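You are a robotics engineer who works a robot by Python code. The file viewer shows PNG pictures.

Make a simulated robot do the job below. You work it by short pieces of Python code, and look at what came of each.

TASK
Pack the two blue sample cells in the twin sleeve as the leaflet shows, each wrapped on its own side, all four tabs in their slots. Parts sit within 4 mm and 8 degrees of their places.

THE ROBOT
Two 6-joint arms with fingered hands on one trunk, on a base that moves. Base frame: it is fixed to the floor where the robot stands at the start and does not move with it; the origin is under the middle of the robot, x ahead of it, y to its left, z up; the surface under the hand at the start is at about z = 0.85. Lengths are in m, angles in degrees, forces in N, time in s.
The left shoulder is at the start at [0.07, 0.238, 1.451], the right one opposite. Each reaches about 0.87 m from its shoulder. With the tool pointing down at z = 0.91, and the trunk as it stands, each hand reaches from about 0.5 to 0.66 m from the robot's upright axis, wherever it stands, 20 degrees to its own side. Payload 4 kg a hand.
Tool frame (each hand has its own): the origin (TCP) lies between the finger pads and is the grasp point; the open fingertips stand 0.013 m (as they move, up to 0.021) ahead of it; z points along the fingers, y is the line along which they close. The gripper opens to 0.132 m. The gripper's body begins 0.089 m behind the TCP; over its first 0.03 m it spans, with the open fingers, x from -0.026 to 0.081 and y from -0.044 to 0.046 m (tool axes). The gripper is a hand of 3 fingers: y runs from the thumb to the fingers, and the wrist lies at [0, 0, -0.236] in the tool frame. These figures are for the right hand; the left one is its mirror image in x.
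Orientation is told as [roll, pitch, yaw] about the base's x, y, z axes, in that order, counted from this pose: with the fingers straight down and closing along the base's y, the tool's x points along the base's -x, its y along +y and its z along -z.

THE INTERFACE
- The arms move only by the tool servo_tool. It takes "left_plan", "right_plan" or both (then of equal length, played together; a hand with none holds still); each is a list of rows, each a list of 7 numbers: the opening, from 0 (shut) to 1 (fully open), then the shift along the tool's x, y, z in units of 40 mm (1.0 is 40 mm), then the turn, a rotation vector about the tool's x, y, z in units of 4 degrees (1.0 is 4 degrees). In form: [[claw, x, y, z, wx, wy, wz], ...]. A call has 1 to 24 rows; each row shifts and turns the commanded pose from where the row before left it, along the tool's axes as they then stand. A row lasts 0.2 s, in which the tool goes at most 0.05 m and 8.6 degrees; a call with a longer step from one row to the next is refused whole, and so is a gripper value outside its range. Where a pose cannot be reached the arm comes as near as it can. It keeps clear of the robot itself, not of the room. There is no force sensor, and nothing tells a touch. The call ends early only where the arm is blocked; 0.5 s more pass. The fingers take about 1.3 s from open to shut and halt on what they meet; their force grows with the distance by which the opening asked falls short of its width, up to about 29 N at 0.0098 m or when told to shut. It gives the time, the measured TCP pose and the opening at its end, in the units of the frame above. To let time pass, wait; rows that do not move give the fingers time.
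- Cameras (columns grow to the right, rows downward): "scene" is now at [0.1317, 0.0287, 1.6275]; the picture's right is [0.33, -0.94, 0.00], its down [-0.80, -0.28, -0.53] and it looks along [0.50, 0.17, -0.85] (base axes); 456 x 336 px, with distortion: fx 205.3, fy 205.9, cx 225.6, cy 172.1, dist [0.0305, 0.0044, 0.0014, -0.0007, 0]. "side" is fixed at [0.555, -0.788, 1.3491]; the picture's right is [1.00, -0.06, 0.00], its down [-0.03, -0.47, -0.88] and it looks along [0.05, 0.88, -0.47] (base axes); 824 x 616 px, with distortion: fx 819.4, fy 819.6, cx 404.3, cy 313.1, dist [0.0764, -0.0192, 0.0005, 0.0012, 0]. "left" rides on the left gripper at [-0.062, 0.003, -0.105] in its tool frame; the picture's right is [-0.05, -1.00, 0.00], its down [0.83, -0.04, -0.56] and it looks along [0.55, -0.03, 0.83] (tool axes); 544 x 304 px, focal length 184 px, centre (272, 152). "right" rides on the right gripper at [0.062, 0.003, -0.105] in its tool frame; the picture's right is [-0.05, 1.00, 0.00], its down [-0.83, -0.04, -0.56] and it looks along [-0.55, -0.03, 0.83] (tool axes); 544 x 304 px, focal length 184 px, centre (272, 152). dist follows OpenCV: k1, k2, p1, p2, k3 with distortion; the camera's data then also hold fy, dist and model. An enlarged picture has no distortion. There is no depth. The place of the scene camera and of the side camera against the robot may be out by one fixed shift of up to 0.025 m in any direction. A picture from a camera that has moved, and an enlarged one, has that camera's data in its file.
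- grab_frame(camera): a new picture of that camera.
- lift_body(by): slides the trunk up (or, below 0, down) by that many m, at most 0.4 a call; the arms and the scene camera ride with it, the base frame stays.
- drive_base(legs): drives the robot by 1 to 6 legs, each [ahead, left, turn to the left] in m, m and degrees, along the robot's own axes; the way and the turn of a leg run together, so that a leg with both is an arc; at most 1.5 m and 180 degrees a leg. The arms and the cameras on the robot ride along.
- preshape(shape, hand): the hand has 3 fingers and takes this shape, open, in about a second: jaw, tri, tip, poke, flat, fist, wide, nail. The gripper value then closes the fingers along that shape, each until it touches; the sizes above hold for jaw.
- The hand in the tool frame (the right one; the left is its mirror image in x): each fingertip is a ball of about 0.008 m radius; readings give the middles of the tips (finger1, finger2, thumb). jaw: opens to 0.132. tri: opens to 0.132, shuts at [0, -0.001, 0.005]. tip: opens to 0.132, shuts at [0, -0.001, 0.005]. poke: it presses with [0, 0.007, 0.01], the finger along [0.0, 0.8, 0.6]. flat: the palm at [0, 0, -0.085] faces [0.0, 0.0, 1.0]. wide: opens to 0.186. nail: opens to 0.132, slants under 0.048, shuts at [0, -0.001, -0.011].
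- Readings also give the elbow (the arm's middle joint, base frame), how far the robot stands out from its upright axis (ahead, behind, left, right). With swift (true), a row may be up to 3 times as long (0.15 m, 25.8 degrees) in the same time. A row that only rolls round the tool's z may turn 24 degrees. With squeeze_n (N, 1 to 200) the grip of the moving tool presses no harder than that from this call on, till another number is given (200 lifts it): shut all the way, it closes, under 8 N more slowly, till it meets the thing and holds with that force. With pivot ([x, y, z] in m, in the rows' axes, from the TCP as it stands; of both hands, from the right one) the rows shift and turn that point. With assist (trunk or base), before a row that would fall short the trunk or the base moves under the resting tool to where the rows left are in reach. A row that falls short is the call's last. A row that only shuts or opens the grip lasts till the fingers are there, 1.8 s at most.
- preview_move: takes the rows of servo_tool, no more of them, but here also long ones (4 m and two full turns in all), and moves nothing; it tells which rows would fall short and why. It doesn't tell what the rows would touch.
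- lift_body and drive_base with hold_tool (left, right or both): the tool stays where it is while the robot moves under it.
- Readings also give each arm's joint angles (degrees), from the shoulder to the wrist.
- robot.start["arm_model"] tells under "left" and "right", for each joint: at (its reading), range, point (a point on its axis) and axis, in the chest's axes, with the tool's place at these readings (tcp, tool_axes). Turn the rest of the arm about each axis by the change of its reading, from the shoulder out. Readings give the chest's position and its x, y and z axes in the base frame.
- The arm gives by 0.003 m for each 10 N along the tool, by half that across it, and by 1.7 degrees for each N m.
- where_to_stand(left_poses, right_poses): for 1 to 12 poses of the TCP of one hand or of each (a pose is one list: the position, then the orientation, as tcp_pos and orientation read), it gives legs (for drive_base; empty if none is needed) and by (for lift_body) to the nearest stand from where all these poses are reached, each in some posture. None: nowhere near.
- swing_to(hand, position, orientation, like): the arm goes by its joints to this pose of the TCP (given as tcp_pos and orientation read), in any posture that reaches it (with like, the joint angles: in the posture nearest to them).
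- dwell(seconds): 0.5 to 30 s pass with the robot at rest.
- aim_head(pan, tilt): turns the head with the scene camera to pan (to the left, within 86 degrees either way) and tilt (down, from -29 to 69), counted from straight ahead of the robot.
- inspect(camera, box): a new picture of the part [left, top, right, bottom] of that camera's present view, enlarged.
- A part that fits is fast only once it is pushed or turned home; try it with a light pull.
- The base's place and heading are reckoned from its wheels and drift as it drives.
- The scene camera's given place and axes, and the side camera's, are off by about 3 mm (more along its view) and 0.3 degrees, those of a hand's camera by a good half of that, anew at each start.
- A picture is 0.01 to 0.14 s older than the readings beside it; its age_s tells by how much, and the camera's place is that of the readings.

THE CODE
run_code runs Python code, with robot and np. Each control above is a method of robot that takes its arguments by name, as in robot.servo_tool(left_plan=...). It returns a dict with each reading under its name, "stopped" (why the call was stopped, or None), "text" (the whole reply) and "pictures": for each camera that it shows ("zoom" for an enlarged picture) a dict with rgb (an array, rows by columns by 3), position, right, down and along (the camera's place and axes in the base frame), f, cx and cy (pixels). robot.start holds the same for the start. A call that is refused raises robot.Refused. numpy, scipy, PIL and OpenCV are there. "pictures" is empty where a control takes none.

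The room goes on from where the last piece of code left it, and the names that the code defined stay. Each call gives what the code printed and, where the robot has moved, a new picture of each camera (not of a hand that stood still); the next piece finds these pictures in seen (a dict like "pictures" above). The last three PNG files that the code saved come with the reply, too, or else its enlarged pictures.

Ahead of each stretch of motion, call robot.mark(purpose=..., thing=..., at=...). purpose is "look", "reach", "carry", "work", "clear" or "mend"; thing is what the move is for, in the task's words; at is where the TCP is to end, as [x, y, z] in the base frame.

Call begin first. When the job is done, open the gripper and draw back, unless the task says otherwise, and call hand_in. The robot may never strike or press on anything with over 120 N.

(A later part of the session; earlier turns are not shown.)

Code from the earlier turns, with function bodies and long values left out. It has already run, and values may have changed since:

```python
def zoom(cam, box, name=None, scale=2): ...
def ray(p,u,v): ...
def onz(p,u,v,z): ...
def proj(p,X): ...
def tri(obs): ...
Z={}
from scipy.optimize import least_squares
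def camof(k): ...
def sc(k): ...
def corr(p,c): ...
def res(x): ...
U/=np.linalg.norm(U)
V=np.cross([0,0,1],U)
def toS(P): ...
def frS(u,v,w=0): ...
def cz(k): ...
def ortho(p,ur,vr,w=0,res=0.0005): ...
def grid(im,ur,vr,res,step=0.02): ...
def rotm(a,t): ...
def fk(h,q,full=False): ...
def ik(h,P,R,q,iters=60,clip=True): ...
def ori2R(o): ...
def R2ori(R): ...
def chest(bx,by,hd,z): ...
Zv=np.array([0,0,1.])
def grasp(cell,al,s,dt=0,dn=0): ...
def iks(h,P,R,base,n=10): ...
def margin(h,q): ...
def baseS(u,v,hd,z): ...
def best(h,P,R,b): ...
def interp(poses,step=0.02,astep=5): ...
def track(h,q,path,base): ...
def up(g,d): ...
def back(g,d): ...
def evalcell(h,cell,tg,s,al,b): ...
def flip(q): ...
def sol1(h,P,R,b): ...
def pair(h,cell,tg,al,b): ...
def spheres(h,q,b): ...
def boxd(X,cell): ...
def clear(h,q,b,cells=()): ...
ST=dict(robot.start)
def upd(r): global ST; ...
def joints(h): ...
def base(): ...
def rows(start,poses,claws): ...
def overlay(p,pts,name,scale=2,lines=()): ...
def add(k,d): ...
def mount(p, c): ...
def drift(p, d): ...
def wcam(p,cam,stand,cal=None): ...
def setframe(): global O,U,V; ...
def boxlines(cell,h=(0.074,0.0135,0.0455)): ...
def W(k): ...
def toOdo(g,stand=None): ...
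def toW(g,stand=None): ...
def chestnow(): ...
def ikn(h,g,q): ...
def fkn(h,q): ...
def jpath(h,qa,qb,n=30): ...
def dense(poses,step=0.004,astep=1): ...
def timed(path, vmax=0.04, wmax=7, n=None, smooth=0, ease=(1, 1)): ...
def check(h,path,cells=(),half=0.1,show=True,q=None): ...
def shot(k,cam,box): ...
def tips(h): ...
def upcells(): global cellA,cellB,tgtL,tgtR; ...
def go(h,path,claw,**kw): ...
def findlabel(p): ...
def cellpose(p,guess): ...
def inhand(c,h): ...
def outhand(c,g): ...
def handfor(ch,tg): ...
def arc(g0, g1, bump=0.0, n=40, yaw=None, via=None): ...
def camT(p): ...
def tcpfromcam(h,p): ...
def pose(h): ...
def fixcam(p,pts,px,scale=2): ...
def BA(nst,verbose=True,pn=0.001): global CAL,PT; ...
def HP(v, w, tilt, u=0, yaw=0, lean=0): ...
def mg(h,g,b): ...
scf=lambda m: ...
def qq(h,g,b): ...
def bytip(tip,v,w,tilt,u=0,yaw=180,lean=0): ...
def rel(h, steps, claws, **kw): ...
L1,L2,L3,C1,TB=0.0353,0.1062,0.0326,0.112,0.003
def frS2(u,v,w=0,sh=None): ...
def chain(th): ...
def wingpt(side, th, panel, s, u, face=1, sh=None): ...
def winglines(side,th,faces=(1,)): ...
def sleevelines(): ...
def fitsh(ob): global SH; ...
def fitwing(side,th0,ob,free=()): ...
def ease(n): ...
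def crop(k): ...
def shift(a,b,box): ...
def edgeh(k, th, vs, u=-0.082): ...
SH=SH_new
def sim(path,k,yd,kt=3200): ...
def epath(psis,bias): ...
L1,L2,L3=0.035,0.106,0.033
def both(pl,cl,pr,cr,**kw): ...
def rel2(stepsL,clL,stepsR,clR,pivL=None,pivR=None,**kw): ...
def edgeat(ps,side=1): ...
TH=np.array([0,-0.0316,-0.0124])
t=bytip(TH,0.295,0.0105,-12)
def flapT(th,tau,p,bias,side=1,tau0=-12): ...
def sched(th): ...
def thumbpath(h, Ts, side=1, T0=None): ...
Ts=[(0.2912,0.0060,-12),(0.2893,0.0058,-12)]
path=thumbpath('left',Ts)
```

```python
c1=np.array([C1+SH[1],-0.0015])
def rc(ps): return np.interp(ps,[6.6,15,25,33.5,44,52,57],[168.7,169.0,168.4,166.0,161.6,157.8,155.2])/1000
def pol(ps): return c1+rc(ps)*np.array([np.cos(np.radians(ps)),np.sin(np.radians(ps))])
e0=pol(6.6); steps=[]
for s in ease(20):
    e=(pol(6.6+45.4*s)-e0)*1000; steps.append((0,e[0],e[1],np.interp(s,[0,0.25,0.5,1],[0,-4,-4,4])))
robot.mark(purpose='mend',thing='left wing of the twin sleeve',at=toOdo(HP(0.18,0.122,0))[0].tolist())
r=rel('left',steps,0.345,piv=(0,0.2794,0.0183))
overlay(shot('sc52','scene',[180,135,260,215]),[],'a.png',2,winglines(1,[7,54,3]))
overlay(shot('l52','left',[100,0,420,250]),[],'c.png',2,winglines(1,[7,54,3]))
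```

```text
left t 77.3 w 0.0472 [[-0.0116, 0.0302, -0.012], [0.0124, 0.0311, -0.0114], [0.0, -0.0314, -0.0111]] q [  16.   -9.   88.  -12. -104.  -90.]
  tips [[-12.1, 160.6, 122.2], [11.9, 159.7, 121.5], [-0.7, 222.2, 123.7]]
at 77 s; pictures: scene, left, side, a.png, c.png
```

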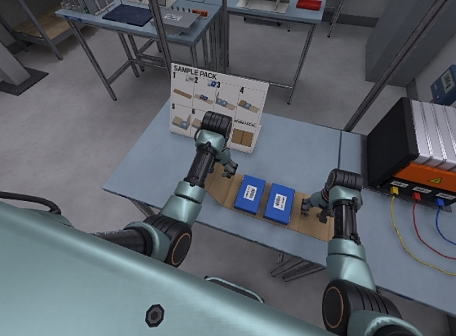

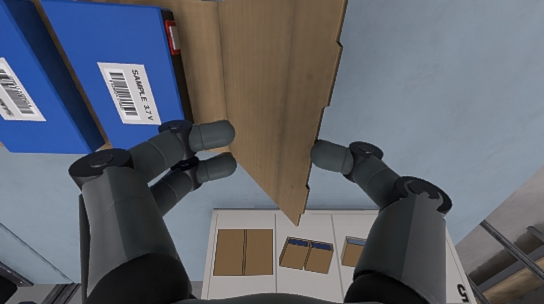

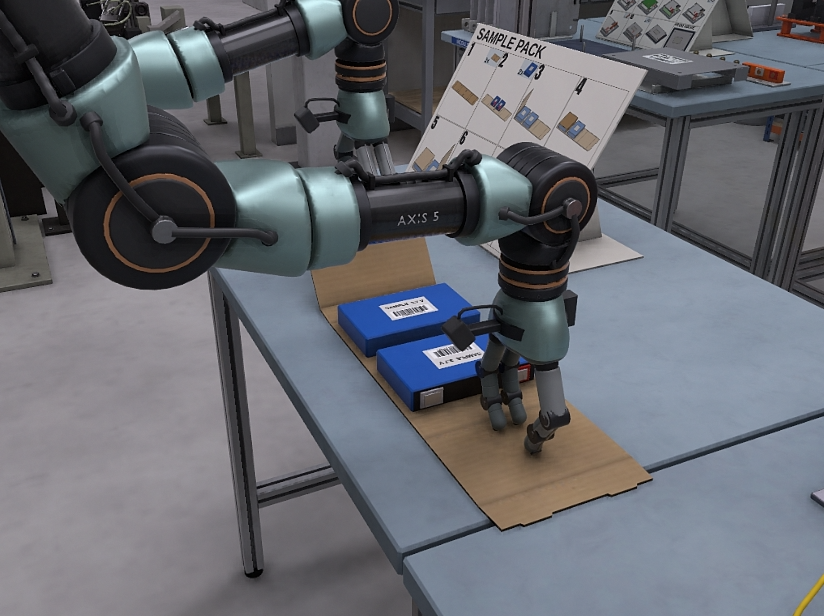

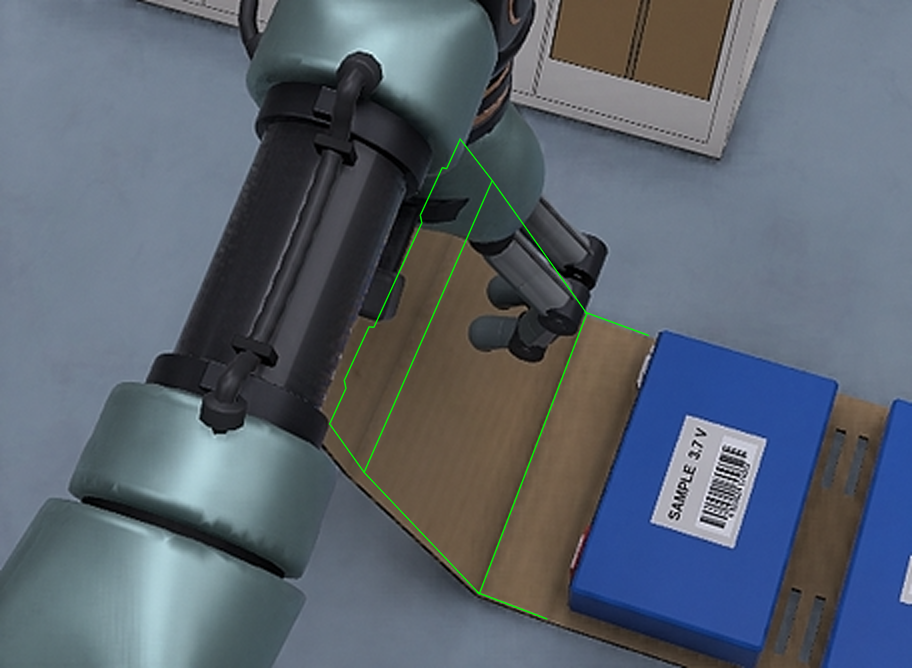

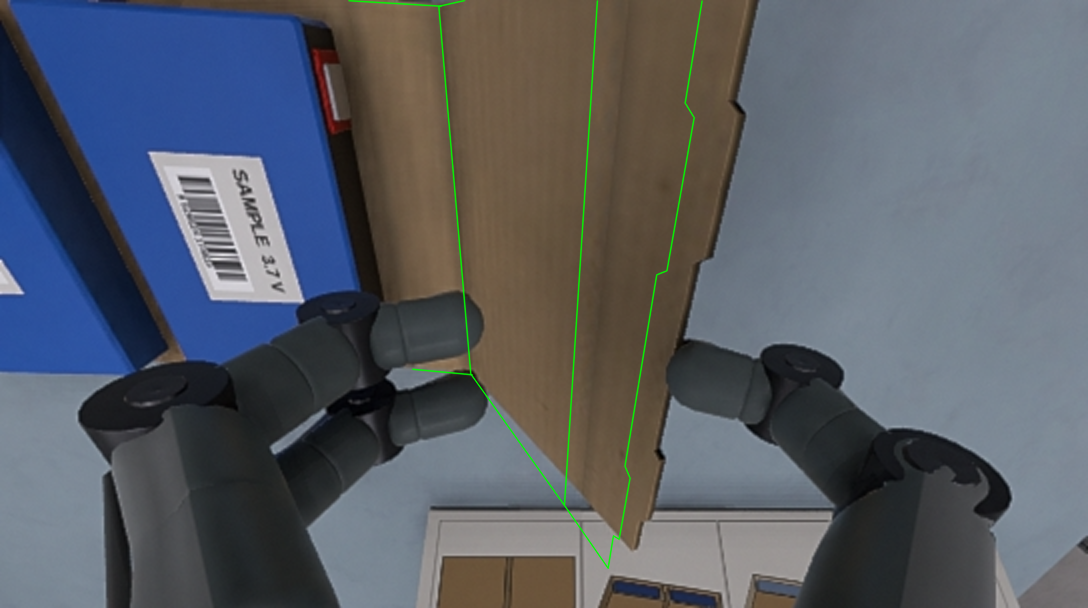

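```python
tha=fitwing(1,np.array([6,50,0.]),[('l52',(3,L3,.079),(633,549)),('l52',(3,L3,-.029),(697,263)),('l52',(3,L3,-.061),(731,100)),('l52',(3,L3,.029),(655,450)),('l52',(2,0,-.082),(441,7)),('sc52',(2,0,-.082),(478,594))],free=['l52'])
Ts=[(0.226,0.1265,3),(0.238,0.124,1),(0.254,0.113,-2),(0.270,0.098,-4),(0.283,0.080,-6),(0.290,0.066,-7.5),(0.292,0.060,-8)]
path=thumbpath('left',Ts)
robot.mark(purpose='reach',thing='end flap of the left wing',at=path[-1][0].tolist())
r=go('left',path,0.345)
overlay(shot('sc53','scene',[180,150,260,220]),[],'a.png',2,winglines(1,[0,20,0]))
overlay(shot('l53','left',[100,0,420,250]),[],'c.png',2,winglines(1,[0,20,0]))
```

```text
th [ 5.2 52.  -0.3] sd [ 1.9  9.1 34.3] rms 0.62 chain [[112.0, -1.5], [146.9, 1.6], [204.4, 90.7], [222.4, 118.3]] [ 0.6 -0.2  0.1]
left t 79.9 S [ -0.7 256.2  49.8] err [-0.8 -2.8 -2.3] [ 0.2 -0.3 -0.2] w 0.0437 q [ 15.   7.  78.  14. -93. -91.]
  tips [[-12.5, 228.0, 65.8], [11.5, 226.9, 65.4], [-0.4, 288.9, 57.6]]
at 80 s; pictures: scene, left, side, a.png, c.png
```

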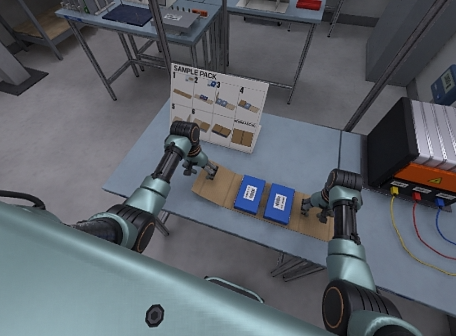

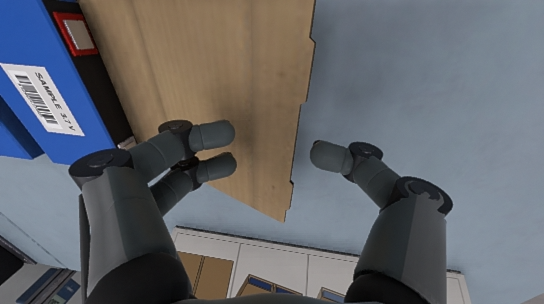

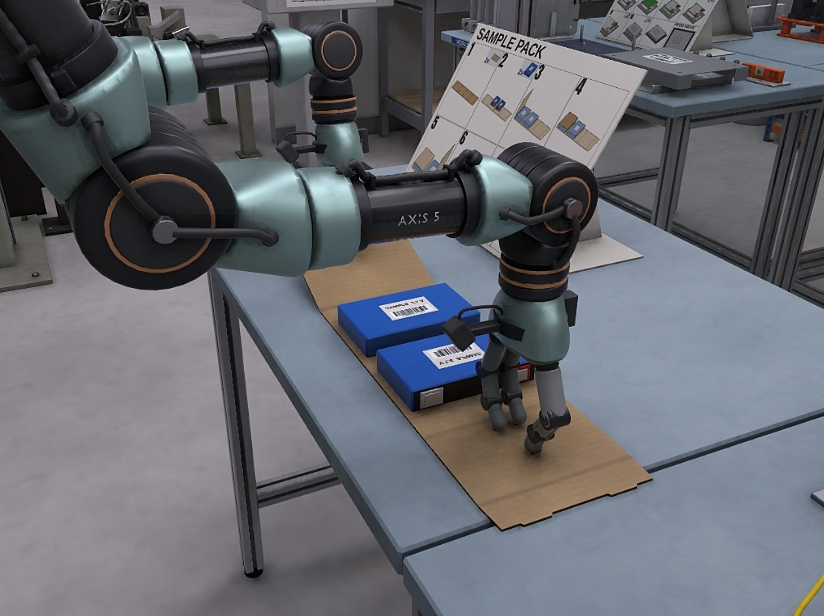

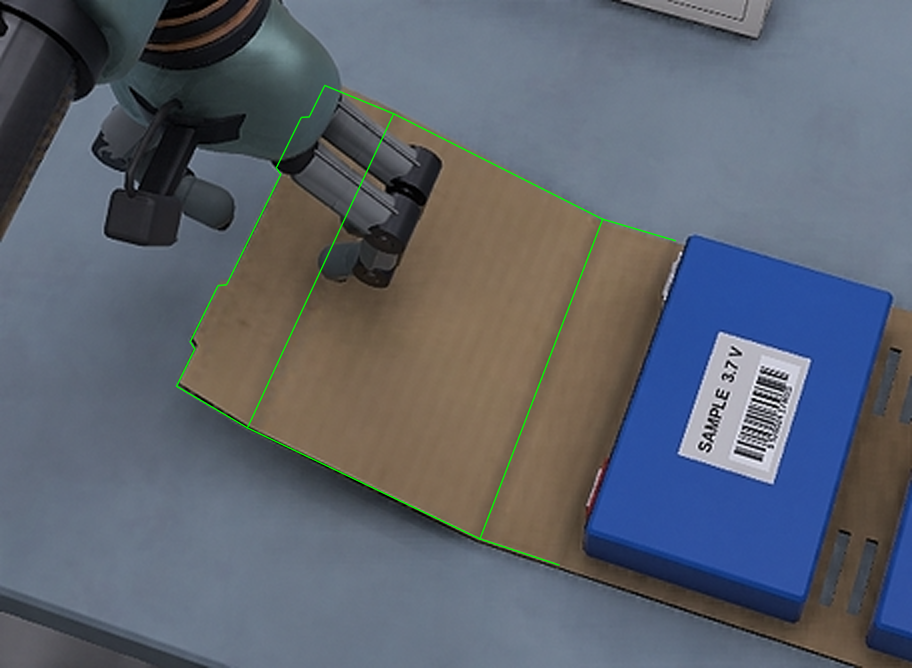

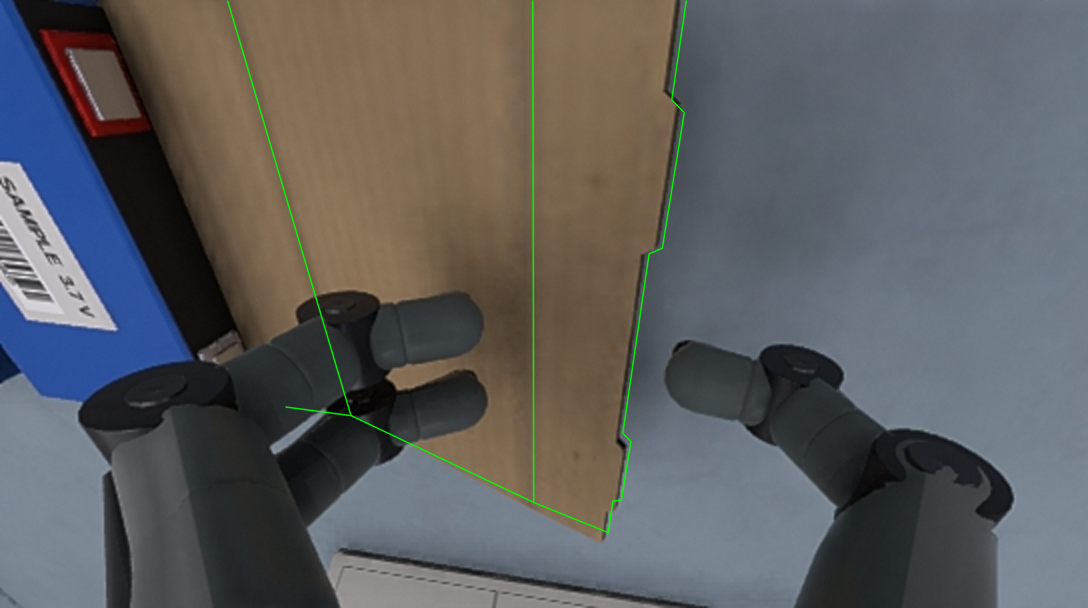

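```python
def fitwing2(side,th0,ob,hand=(),sd0=40):
    # hand: pictures that share one unknown camera shift; returns angles and that shift
    def res(x):
        r=[]
        for k,f,px in ob:
            p=W(k)
            if k in hand: p=corr(p,np.r_[x[3:6],0,0,0])
            r.append((proj(p,wingpt(side,x[:3],*f))[0]*sc(k)-px)/1.5)
        return np.concatenate(r+[x[3:]/0.0015,(x[:3]-th0)/sd0])
    s=least_squares(res,np.r_[th0,0,0,0.],x_scale=[1,1,1,.001,.001,.001])
    sd=np.sqrt(np.diag(np.linalg.inv(s.jac.T@s.jac)))
    p,a=chain(s.x[:3]); print('th',np.round(s.x[:3],1),'sd',np.round(sd[:3],1),'rms',s.fun.std().round(2),'chain',np.round(np.array(p)*1000,1).tolist(),'cam',np.round([s.x[3:]@U,s.x[3:]@V,s.x[5]],4)*1000,np.round(sd[3:]*1000,1))
    return s.x[:3],s.x[3:]
th,dx=fitwing2(1,np.array([0,20,0.]),[('sc53',(3,L3,-.079),(178,384)),('sc53',(3,L3,-.029),(228,284)),('l53',(3,L3,.079),(602,540)),('l53',(3,L3,-.029),(642,256)),('l53',(3,L3,-.061),(664,92)),('l53',(3,L3,.029),(617,440))],hand=['l53'],sd0=np.array([0.3,10,1]))
def foldplan(p0,ths,side=1,b0=-50):
    out=[]; tau0=-8
    for t3 in ths:
        p=np.interp(t3,[0,55,200],[p0,0,0]); a=np.radians(p+t3)
        H=np.array([C1+L1+side*SH[1]+L2*np.cos(np.radians(p)),-0.0015+L2*np.sin(np.radians(p))])
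        t=np.array([np.cos(a),np.sin(a)]); no=np.array([np.sin(a),-np.cos(a)]); tau=tau0
        for it in range(30):
            b=np.radians(b0+tau-tau0); over=a-np.pi/2-b
            T=H+L3*t+0.0015*no+0.009*np.array([np.cos(b),np.sin(b)]) if over<=0 else H+(L3-0.009*over)*t+0.0105*no
            F=T+rotm(Zv,np.radians(tau))[:2,:2]@[-0.0625,-0.001]
            gap=(F-H)@[-np.sin(np.radians(p)),np.cos(np.radians(p))]-0.0015-0.0095
            tau+=np.degrees((gap-0.0008)/0.0625)*0.7
        out.append((T[0],T[1],tau)); print(t3,round(p,1),np.round(T*1000,1),np.round(F*1000,1),round(tau,1),'d',round(33-9*max(over,0),1))
    return out
fp=foldplan(th[1],[0,8,20,33,46,58,72,86,100,114,126,135,139],b0=-62)
```

```text
th [-0.  21.3  0. ] sd [0.3 0.6 1. ] rms 0.56 chain [[112.0, -1.5], [147.0, -1.5], [245.8, 37.0], [276.5, 48.9]] cam [ 1.2  0.7 -1.7] [0.3 0.4 0.9]
0 21.3 [277.2  40.3] [214.7  39.5] -0.2 d 33
8 18.2 [278.3  37.7] [215.9  35.2] 1.3 d 33
20 13.5 [279.   33.4] [216.6  28.7] 3.4 d 33
33 8.5 [278.3  28.2] [216.2  21.6] 5.2 d 32.9
46 3.5 [276.4  22.3] [214.3  14.7] 6.1 d 31.8
58 0.0 [273.   18.9] [211.1  10.3] 7.0 d 30.6
72 0.0 [266.8  22.9] [205.6  10.3] 10.7 d 29.0
86 0.0 [260.2  24.8] [199.4  10.3] 12.5 d 27.1
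100 0.0 [253.9  24.9] [193.1  10.3] 12.6 d 24.9
114 0.0 [248.3  23.3] [187.2  10.3] 11.1 d 22.5
126 0.0 [244.5  21.1] [182.9  10.3] 9.0 d 20.3
135 0.0 [242.2  19.1] [180.3  10.3] 7.1 d 18.6
139 0.0 [241.3  18.1] [179.3  10.3] 6.3 d 17.8
at 80 s; pictures: none, as the robot has not moved
```

```python
def gofix(h,path,claw,dx,**kw):
    return go(h,[(P-dx,R) for P,R in path],claw,**kw)
Ts=[(0.2895,0.053,-7),(0.2885,0.046,-5),(0.2845,0.0405,-2.5),(0.2795,0.0388,-0.8)]+[(v,w-(0.0008 if i==0 else 0),t) for i,(v,w,t) in enumerate(fp)]
path=thumbpath('left',Ts)
robot.mark(purpose='work',thing='end flap of the left wing',at=path[-1][0].tolist())
r=gofix('left',path,0.345,dx)
overlay(shot('sc54','scene',[185,165,245,215]),[],'a.png',2,winglines(1,[0,0,135],(1,-1)))
overlay(shot('l54','left',[100,0,420,250]),tips('left'),'c.png',2,winglines(1,[0,0,135],(-1,)))
overlay(shot('side54','side',[290,225,440,345]),tips('left'),'b.png',1.3,winglines(1,[0,0,135]))
```

```text
left t 83.8 S [ -0.5 214.7   5.3] err [0.8 4.2 1.3] [ 0.2 -0.1 -0.2] w 0.0479 q [ 16.  -7.  69. -13. -85. -87.]
  tips [[-12.2, 182.7, 13.0], [11.9, 182.6, 13.2], [-1.0, 248.9, 20.4]]
at 85 s; pictures: scene, left, side, a.png, c.png, b.png
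```

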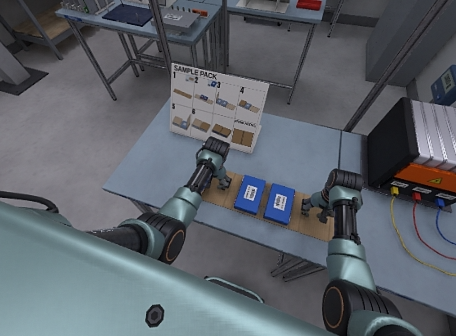

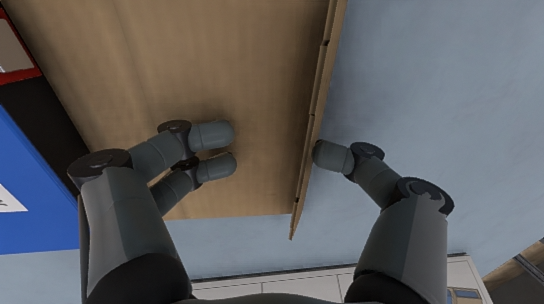

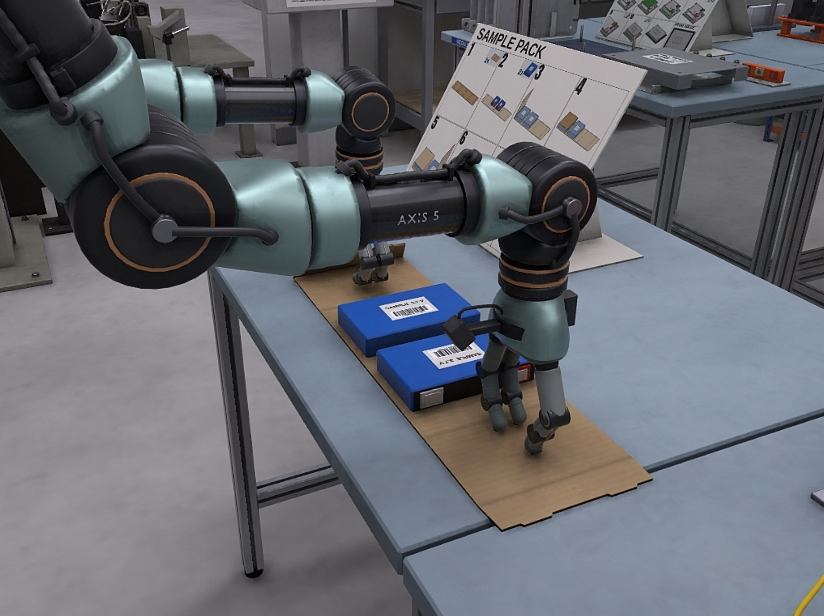

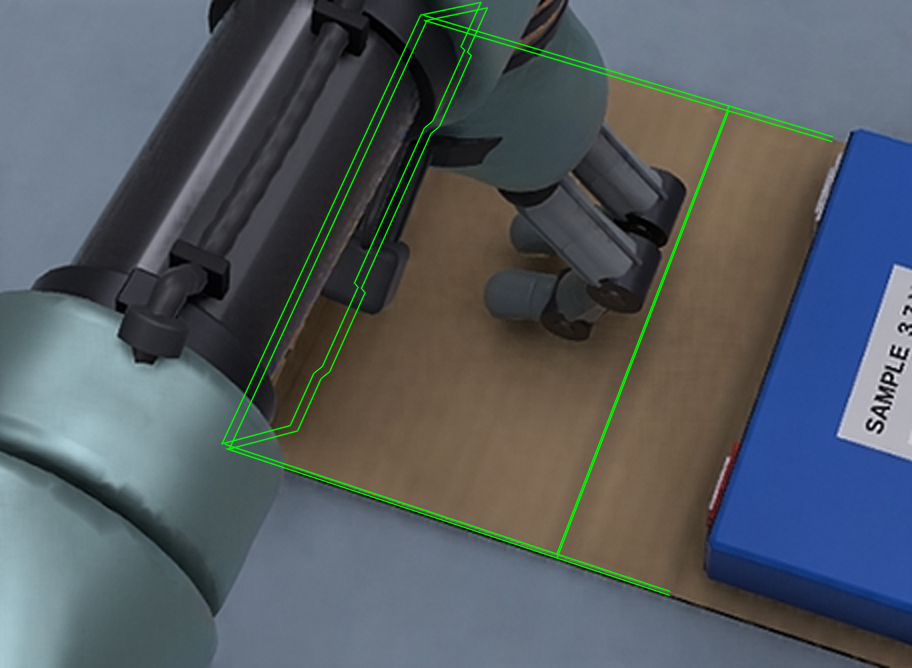

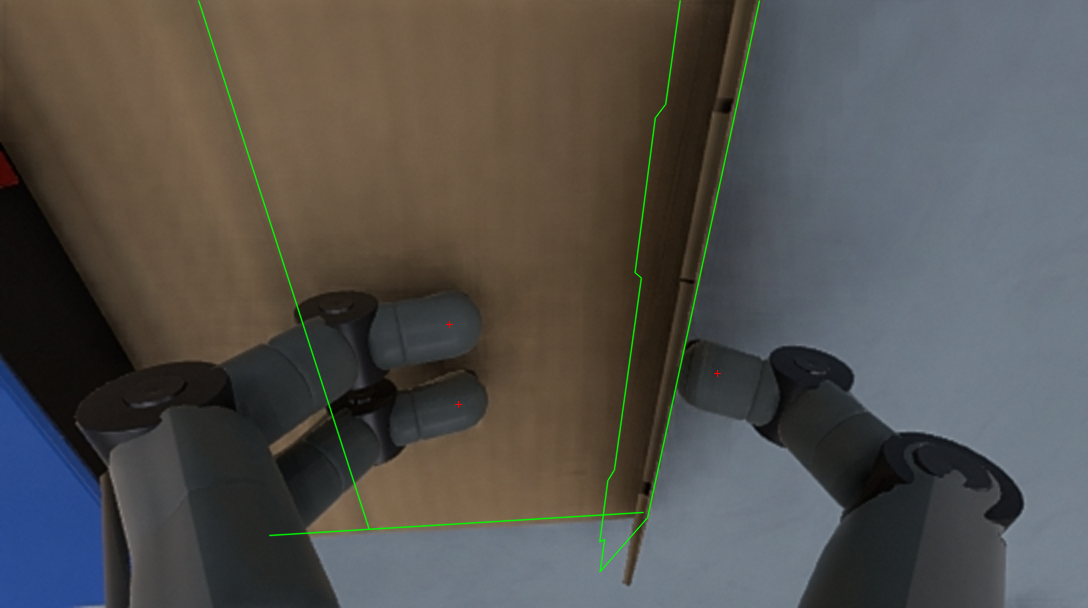

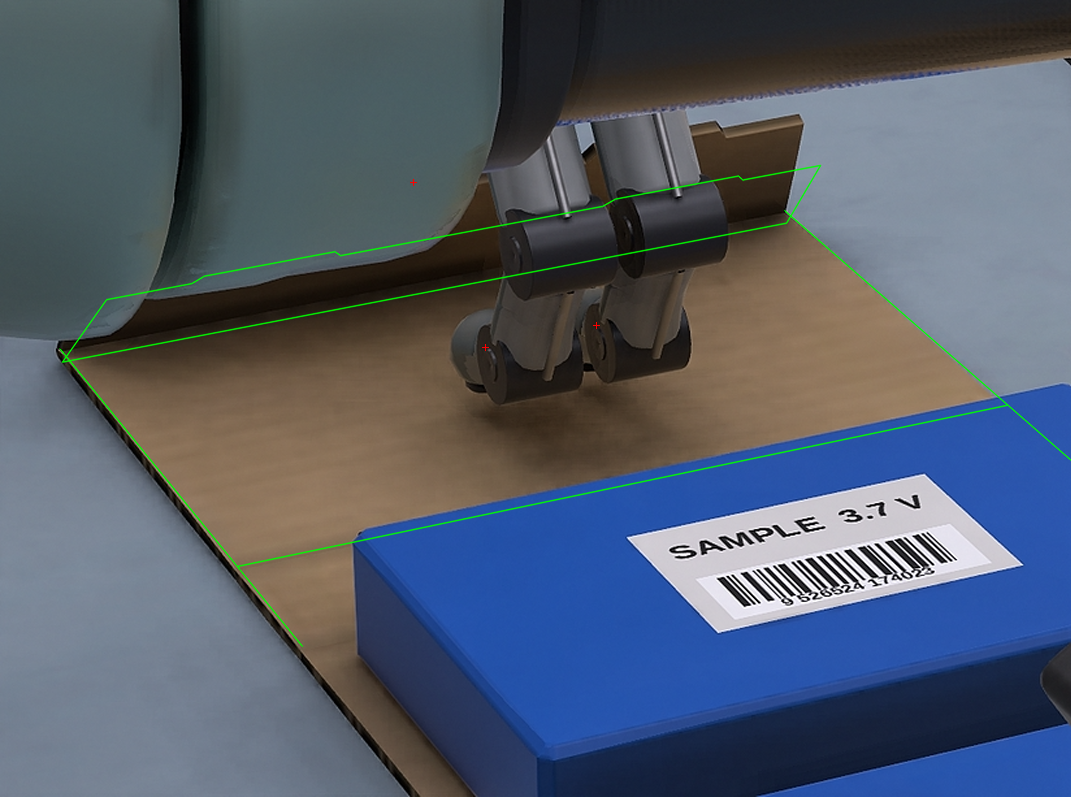

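```python
shot('side55','side',[365,230,425,275]); shot('l55','left',[270,130,350,250])
def fit3(pics): pass
overlay(W('side55'),[],'a.png',1.3,winglines(1,[0,0,112],(1,-1)))
overlay(W('l55'),tips('left'),'b.png',2,winglines(1,[0,0,112],(1,-1)))
overlay(shot('sc55','scene',[228,170,298,228]),[],'c.png',2,sleevelines())
print(ST['left_fingertips'],ST['right_fingertips'])
```

```text
[[-0.0117, 0.0311, -0.0113], [0.0124, 0.0311, -0.0114], [-0.0007, -0.0356, -0.0112]] [[0.0124, 0.0204, 0.0059], [-0.0114, 0.022, 0.005], [0.0001, -0.0216, 0.004]]
at 85 s; pictures: a.png, b.png, c.png
```

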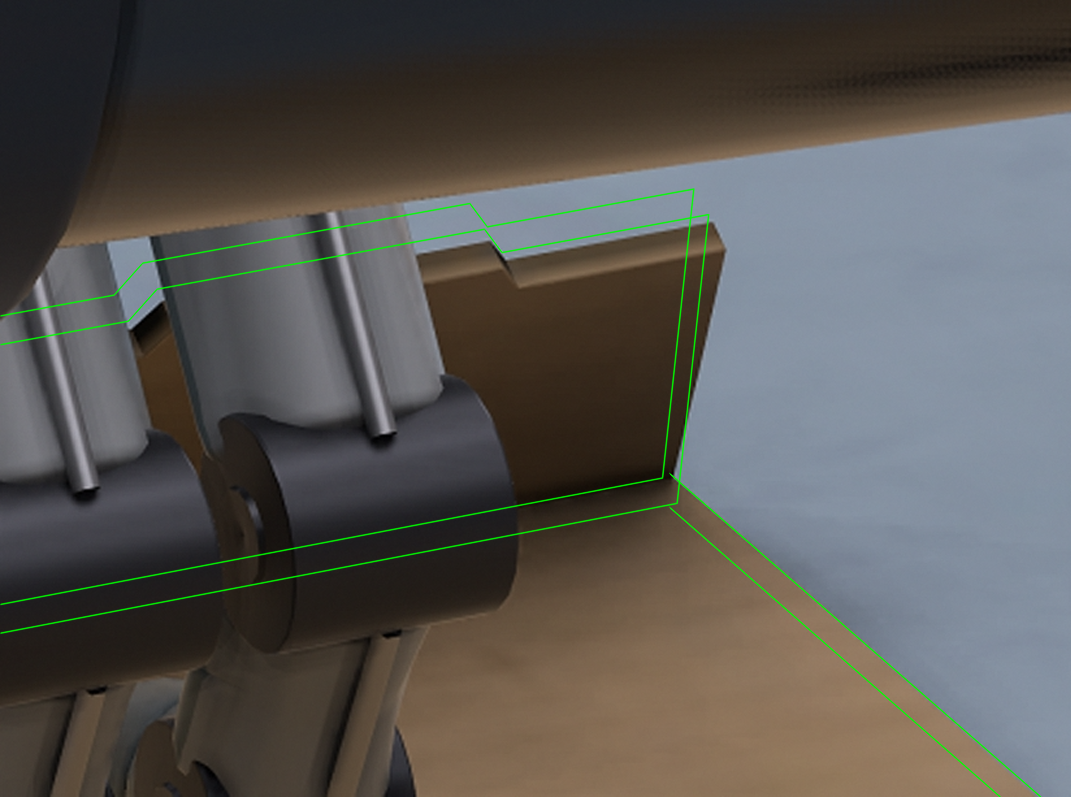

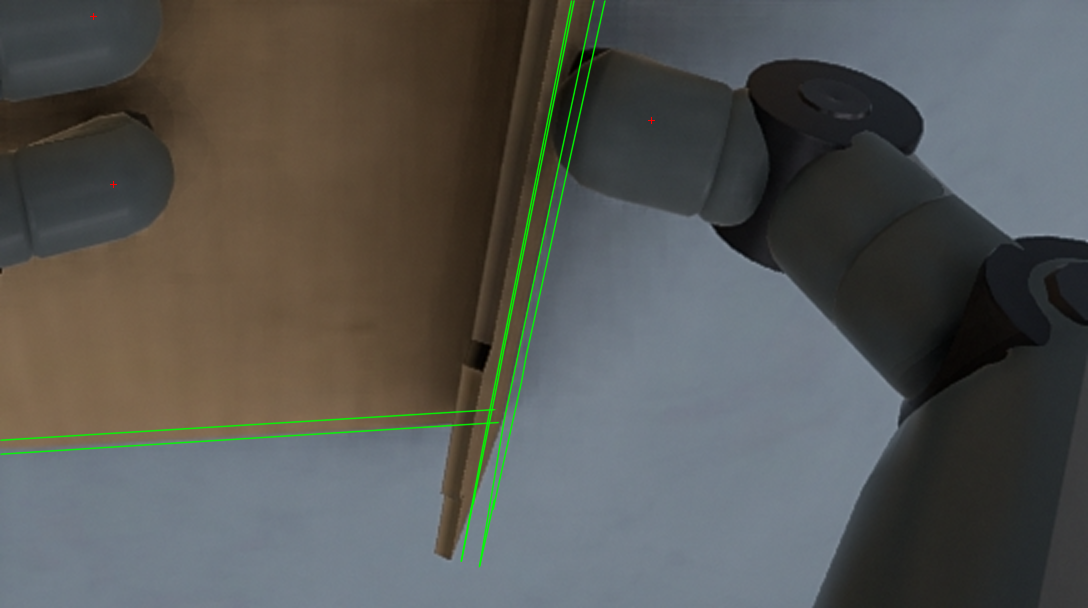

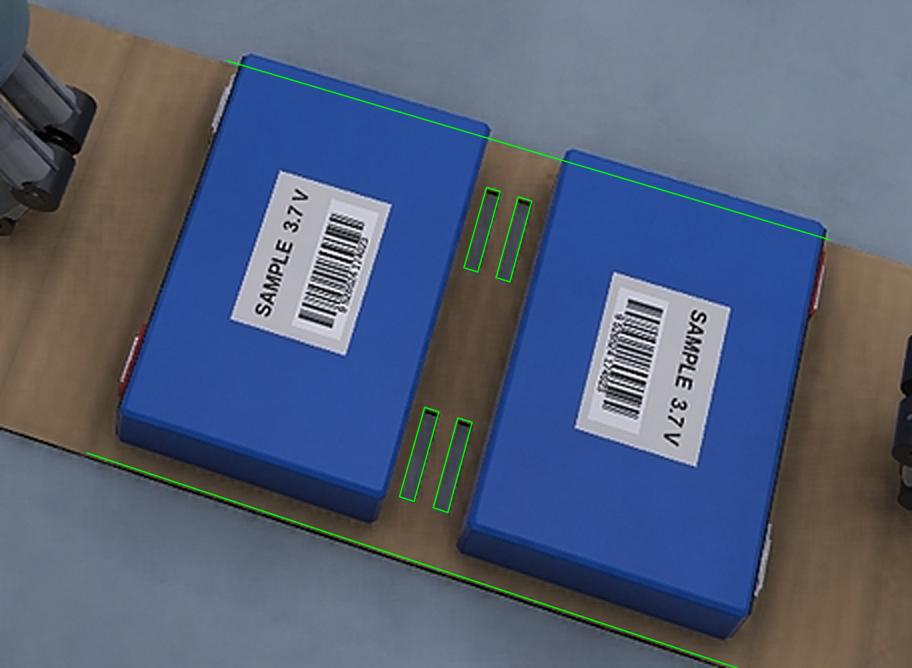

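```python
from PIL import Image
for c in ['side','scene','left']:
    r=robot.grab_frame(camera=c); upd(r)
    p=r['pictures'][c]
    im=Image.fromarray(p['rgb']); 
    if c!='side': im=im.resize((im.width*2,im.height*2),Image.LANCZOS)
    im.save(f'now_{c}.png')
print(np.round(toS(tips('left'))*1000,1), np.round(toS(tips('right'))*1000,1), ST['clock'])
print(ST['left_fingertips'])
```

```text
[[-12.8 183.7  14. ]
 [ 11.3 183.6  14.1]
 [ -1.5 250.   21.4]] [[ -12.  -173.     7.9]
 [  11.8 -171.5    8.8]
 [   0.2 -215.1    9.9]] 83.8
[[-0.0117, 0.0311, -0.0113], [0.0124, 0.0311, -0.0114], [-0.0007, -0.0356, -0.0112]]
at 85 s; pictures: now_side.png, now_scene.png, now_left.png
```

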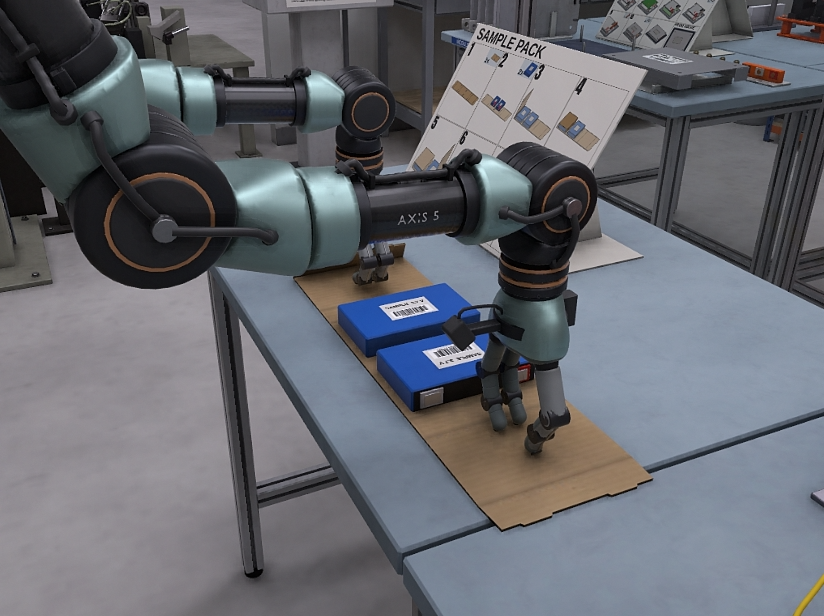

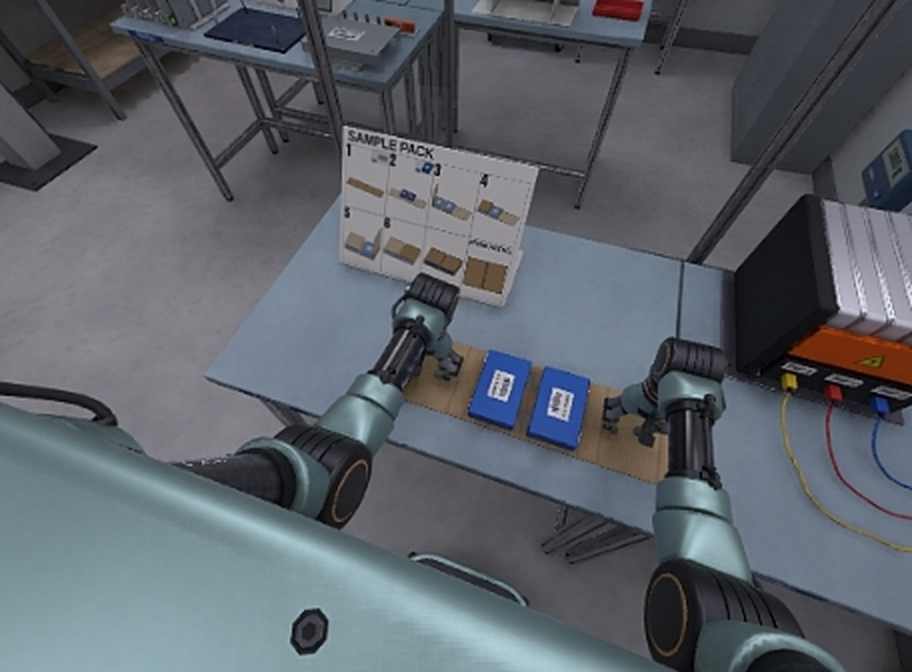

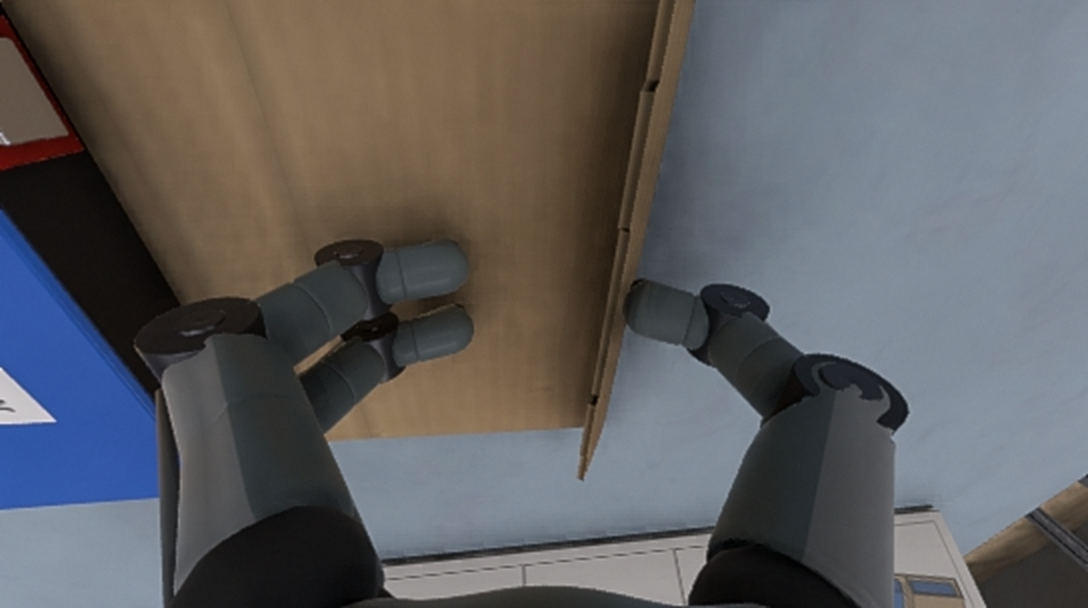

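```python
p=shot('side60','side',[280,230,420,310]); overlay(p,[],'a.png',1.3,winglines(1,[0,0,118],(1,-1)))
p=shot('l60','left',[200,0,400,260]); overlay(p,[],'b.png',2,winglines(1,[0,0,118],(-1,)))
overlay(p,[],'c.png',2)
print(Z['l60']['rgb'].shape, Z['side60']['rgb'].shape)
```

```text
(304, 544, 3) (613, 824, 3)
at 85 s; pictures: a.png, b.png, c.png
```

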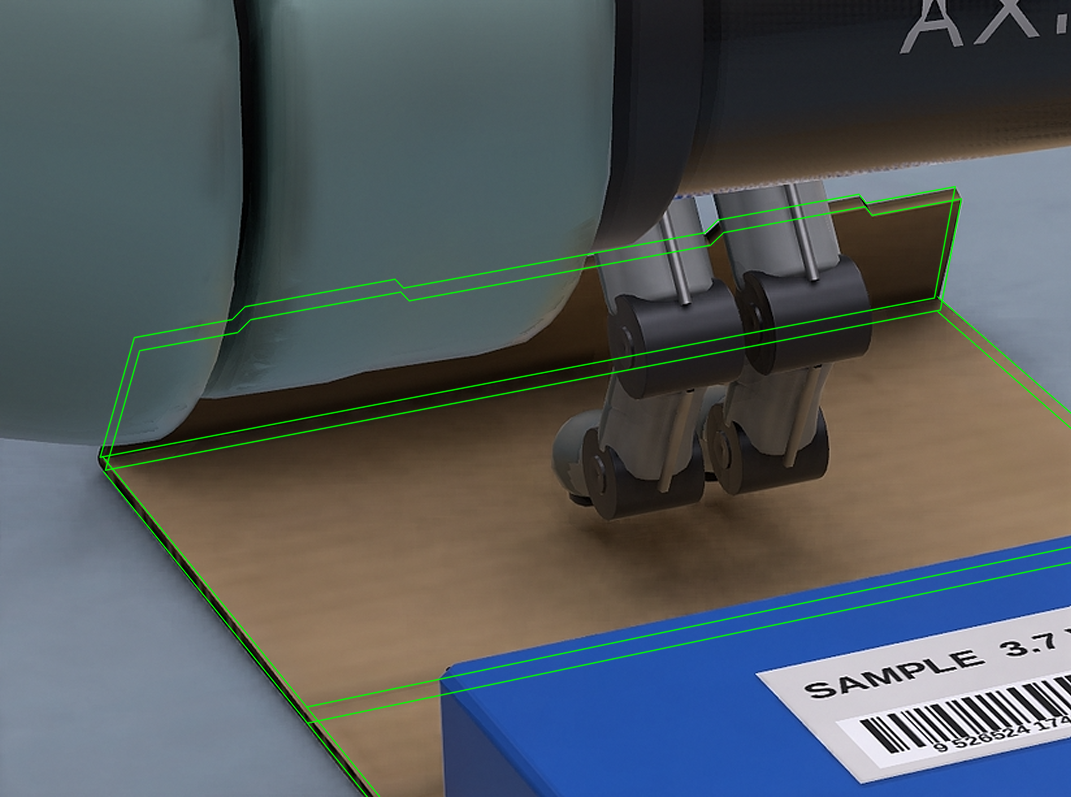

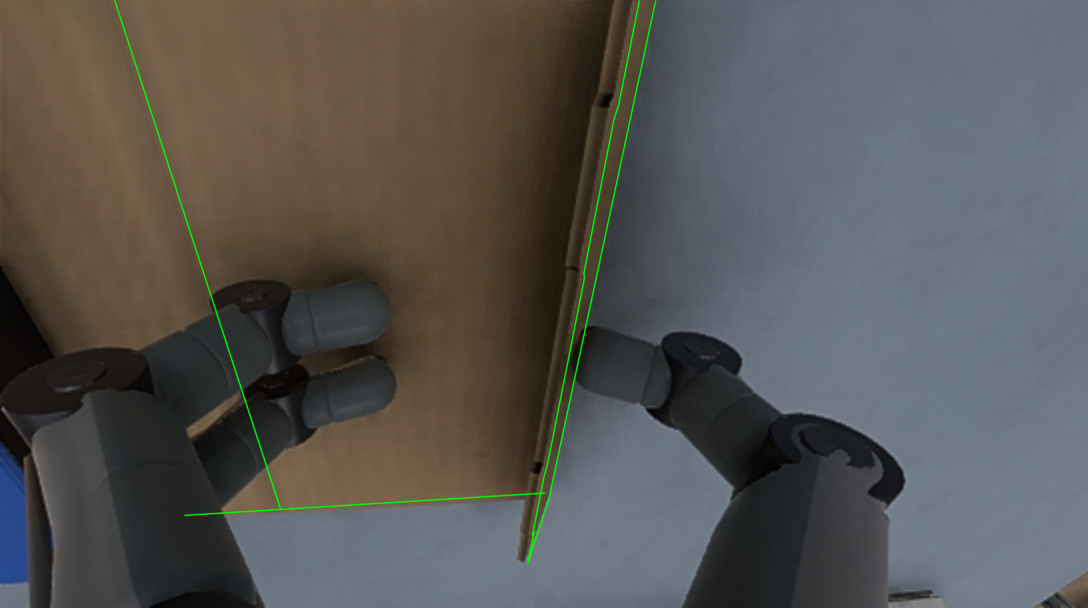

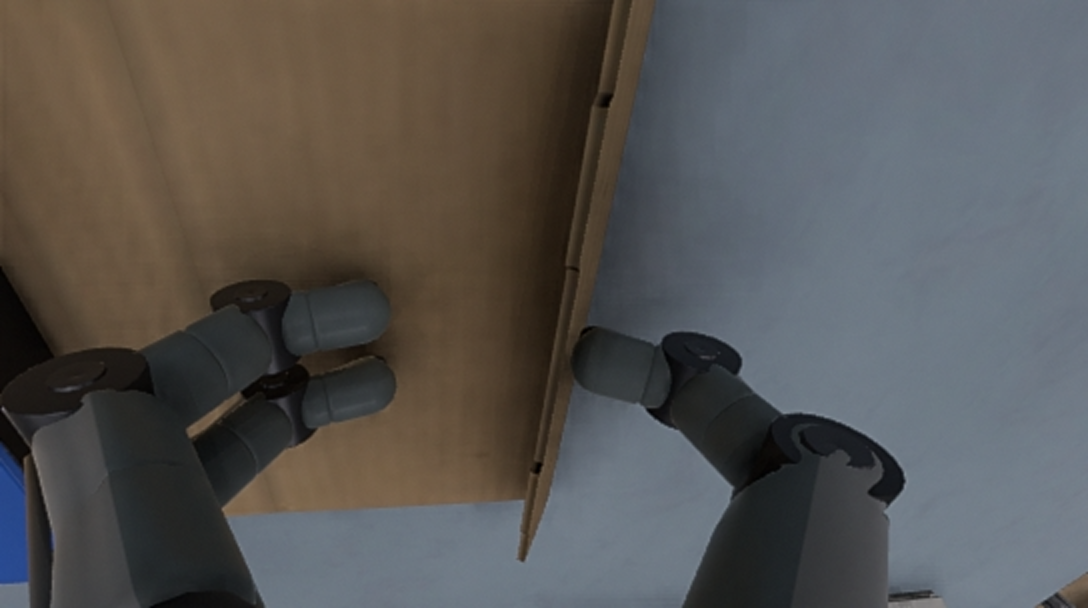

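```python
robot.mark(purpose='work',thing='left end flap of the twin sleeve',at=[float(x) for x in toOdo((frS(0,0.208,0.028),np.eye(3)))[0]])
r=rel('left',[(0,-1.5,-0.5,-1),(0,-3.4,-1.5,-2.2),(0,-5.0,-2.4,-3)],0.345,piv=(0,0.248,0.0206))
p=shot('side61','side',[280,230,420,310]); overlay(p,[],'a.png',1.3,winglines(1,[0,0,133],(1,-1)))
p=shot('l61','left',[200,0,400,260]); overlay(p,[],'b.png',2,winglines(1,[0,0,133],(-1,)))
```

```text
left t 85.9 w 0.0435 [[-0.0117, 0.0311, -0.0113], [0.0124, 0.0311, -0.0114], [-0.0002, -0.0313, -0.0115]] q [ 16.  -6.  69.  -9. -85. -88.]
  tips [[-10.8, 178.9, 14.9], [13.3, 178.8, 15.1], [0.8, 241.1, 18.8]]
at 86 s; pictures: scene, left, side, a.png, b.png
```

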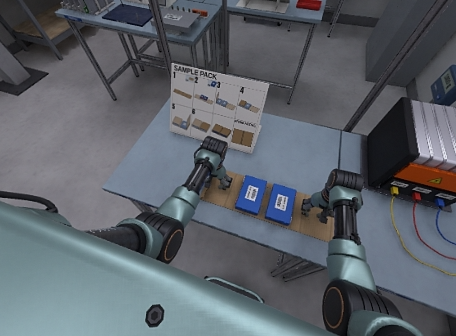

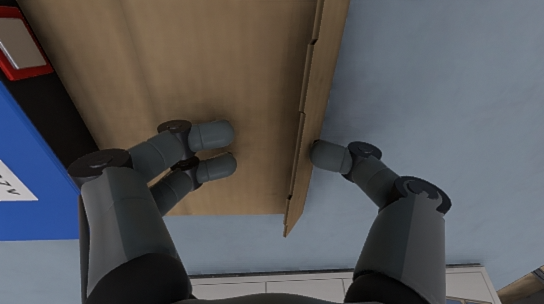

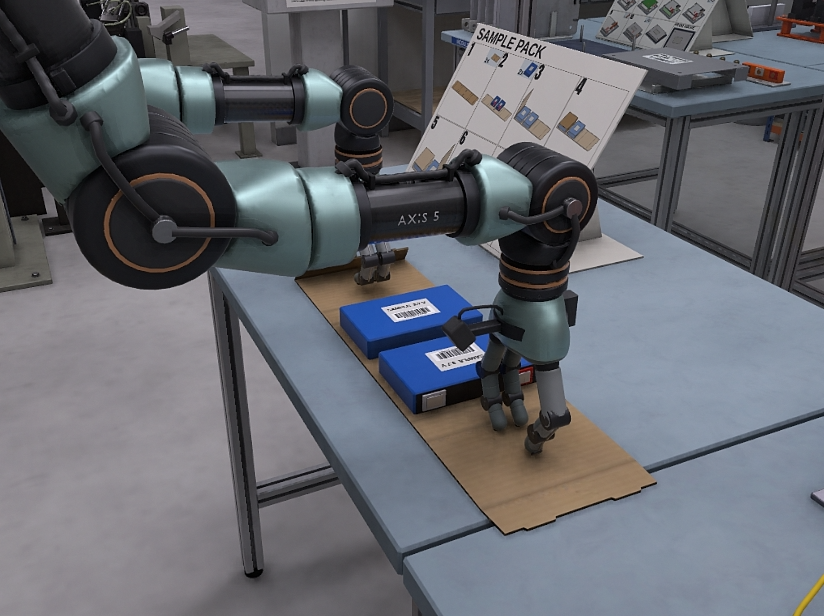

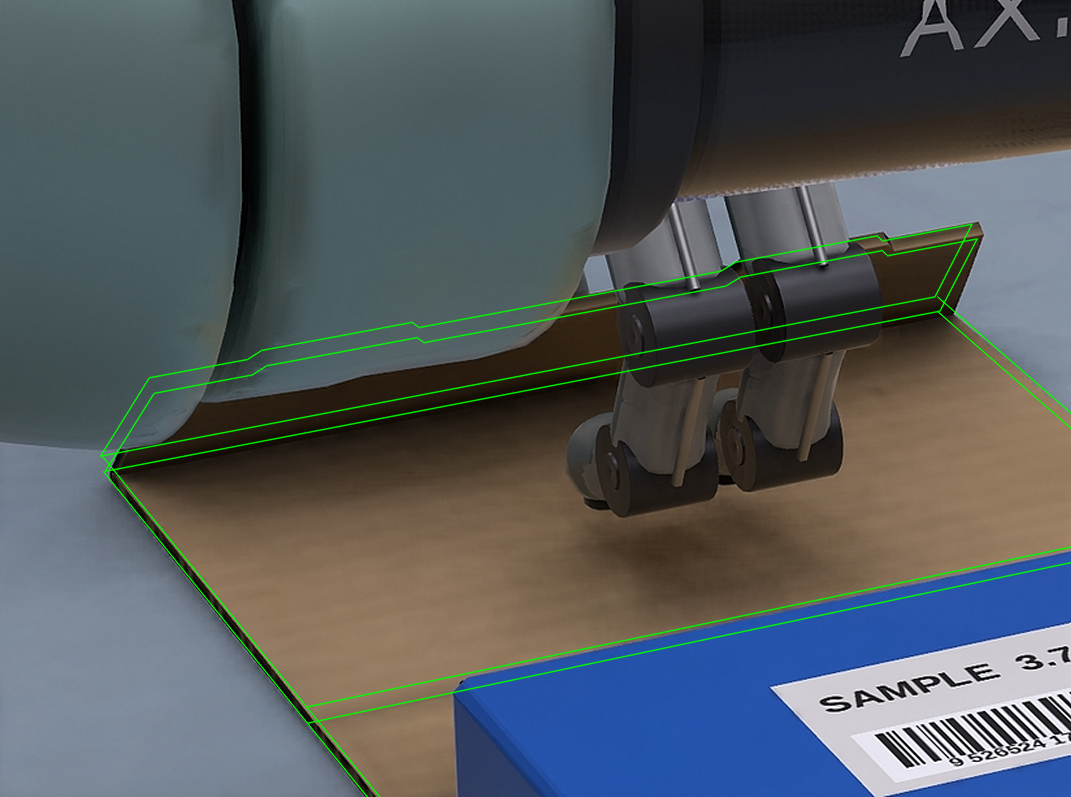

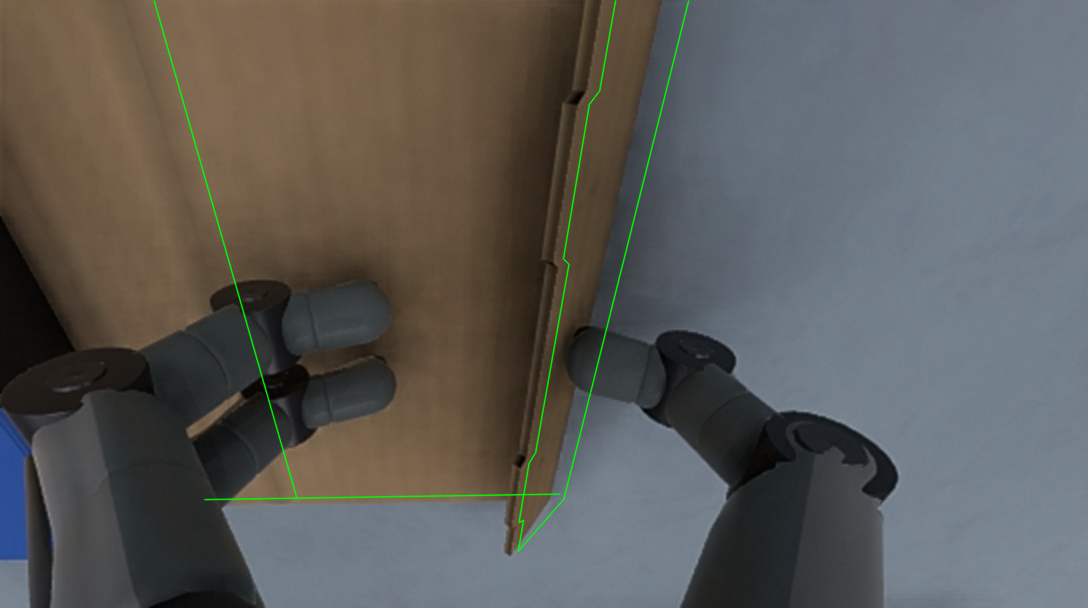

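```python
SH_old=SH.copy()
p=shot('side62','side',[440,400,680,560]); overlay(p,[],'a.png',1.3,winglines(-1,[0,0,0],(1,)))
p=shot('side63','side',[280,230,520,420]); overlay(p,[],'b.png',1.3,winglines(1,[0,0,125],(1,)))
r=robot.grab_frame(camera='right'); upd(r); print(ST['right_fingertips'],np.round(toS(tips('right'))*1000,1).tolist())
p=shot('r60','right',[0,0,544,304]); overlay(p,[],'c.png',2,winglines(-1,[0,0,0],(1,)))
```

```text
[[0.0124, 0.0223, 0.0049], [-0.0126, 0.0195, 0.0045], [0.0001, -0.0216, 0.004]] [[-12.4, -172.3, 8.9], [12.6, -175.1, 9.4], [-0.1, -216.2, 9.9]]
at 86 s; pictures: a.png, b.png, c.png
```

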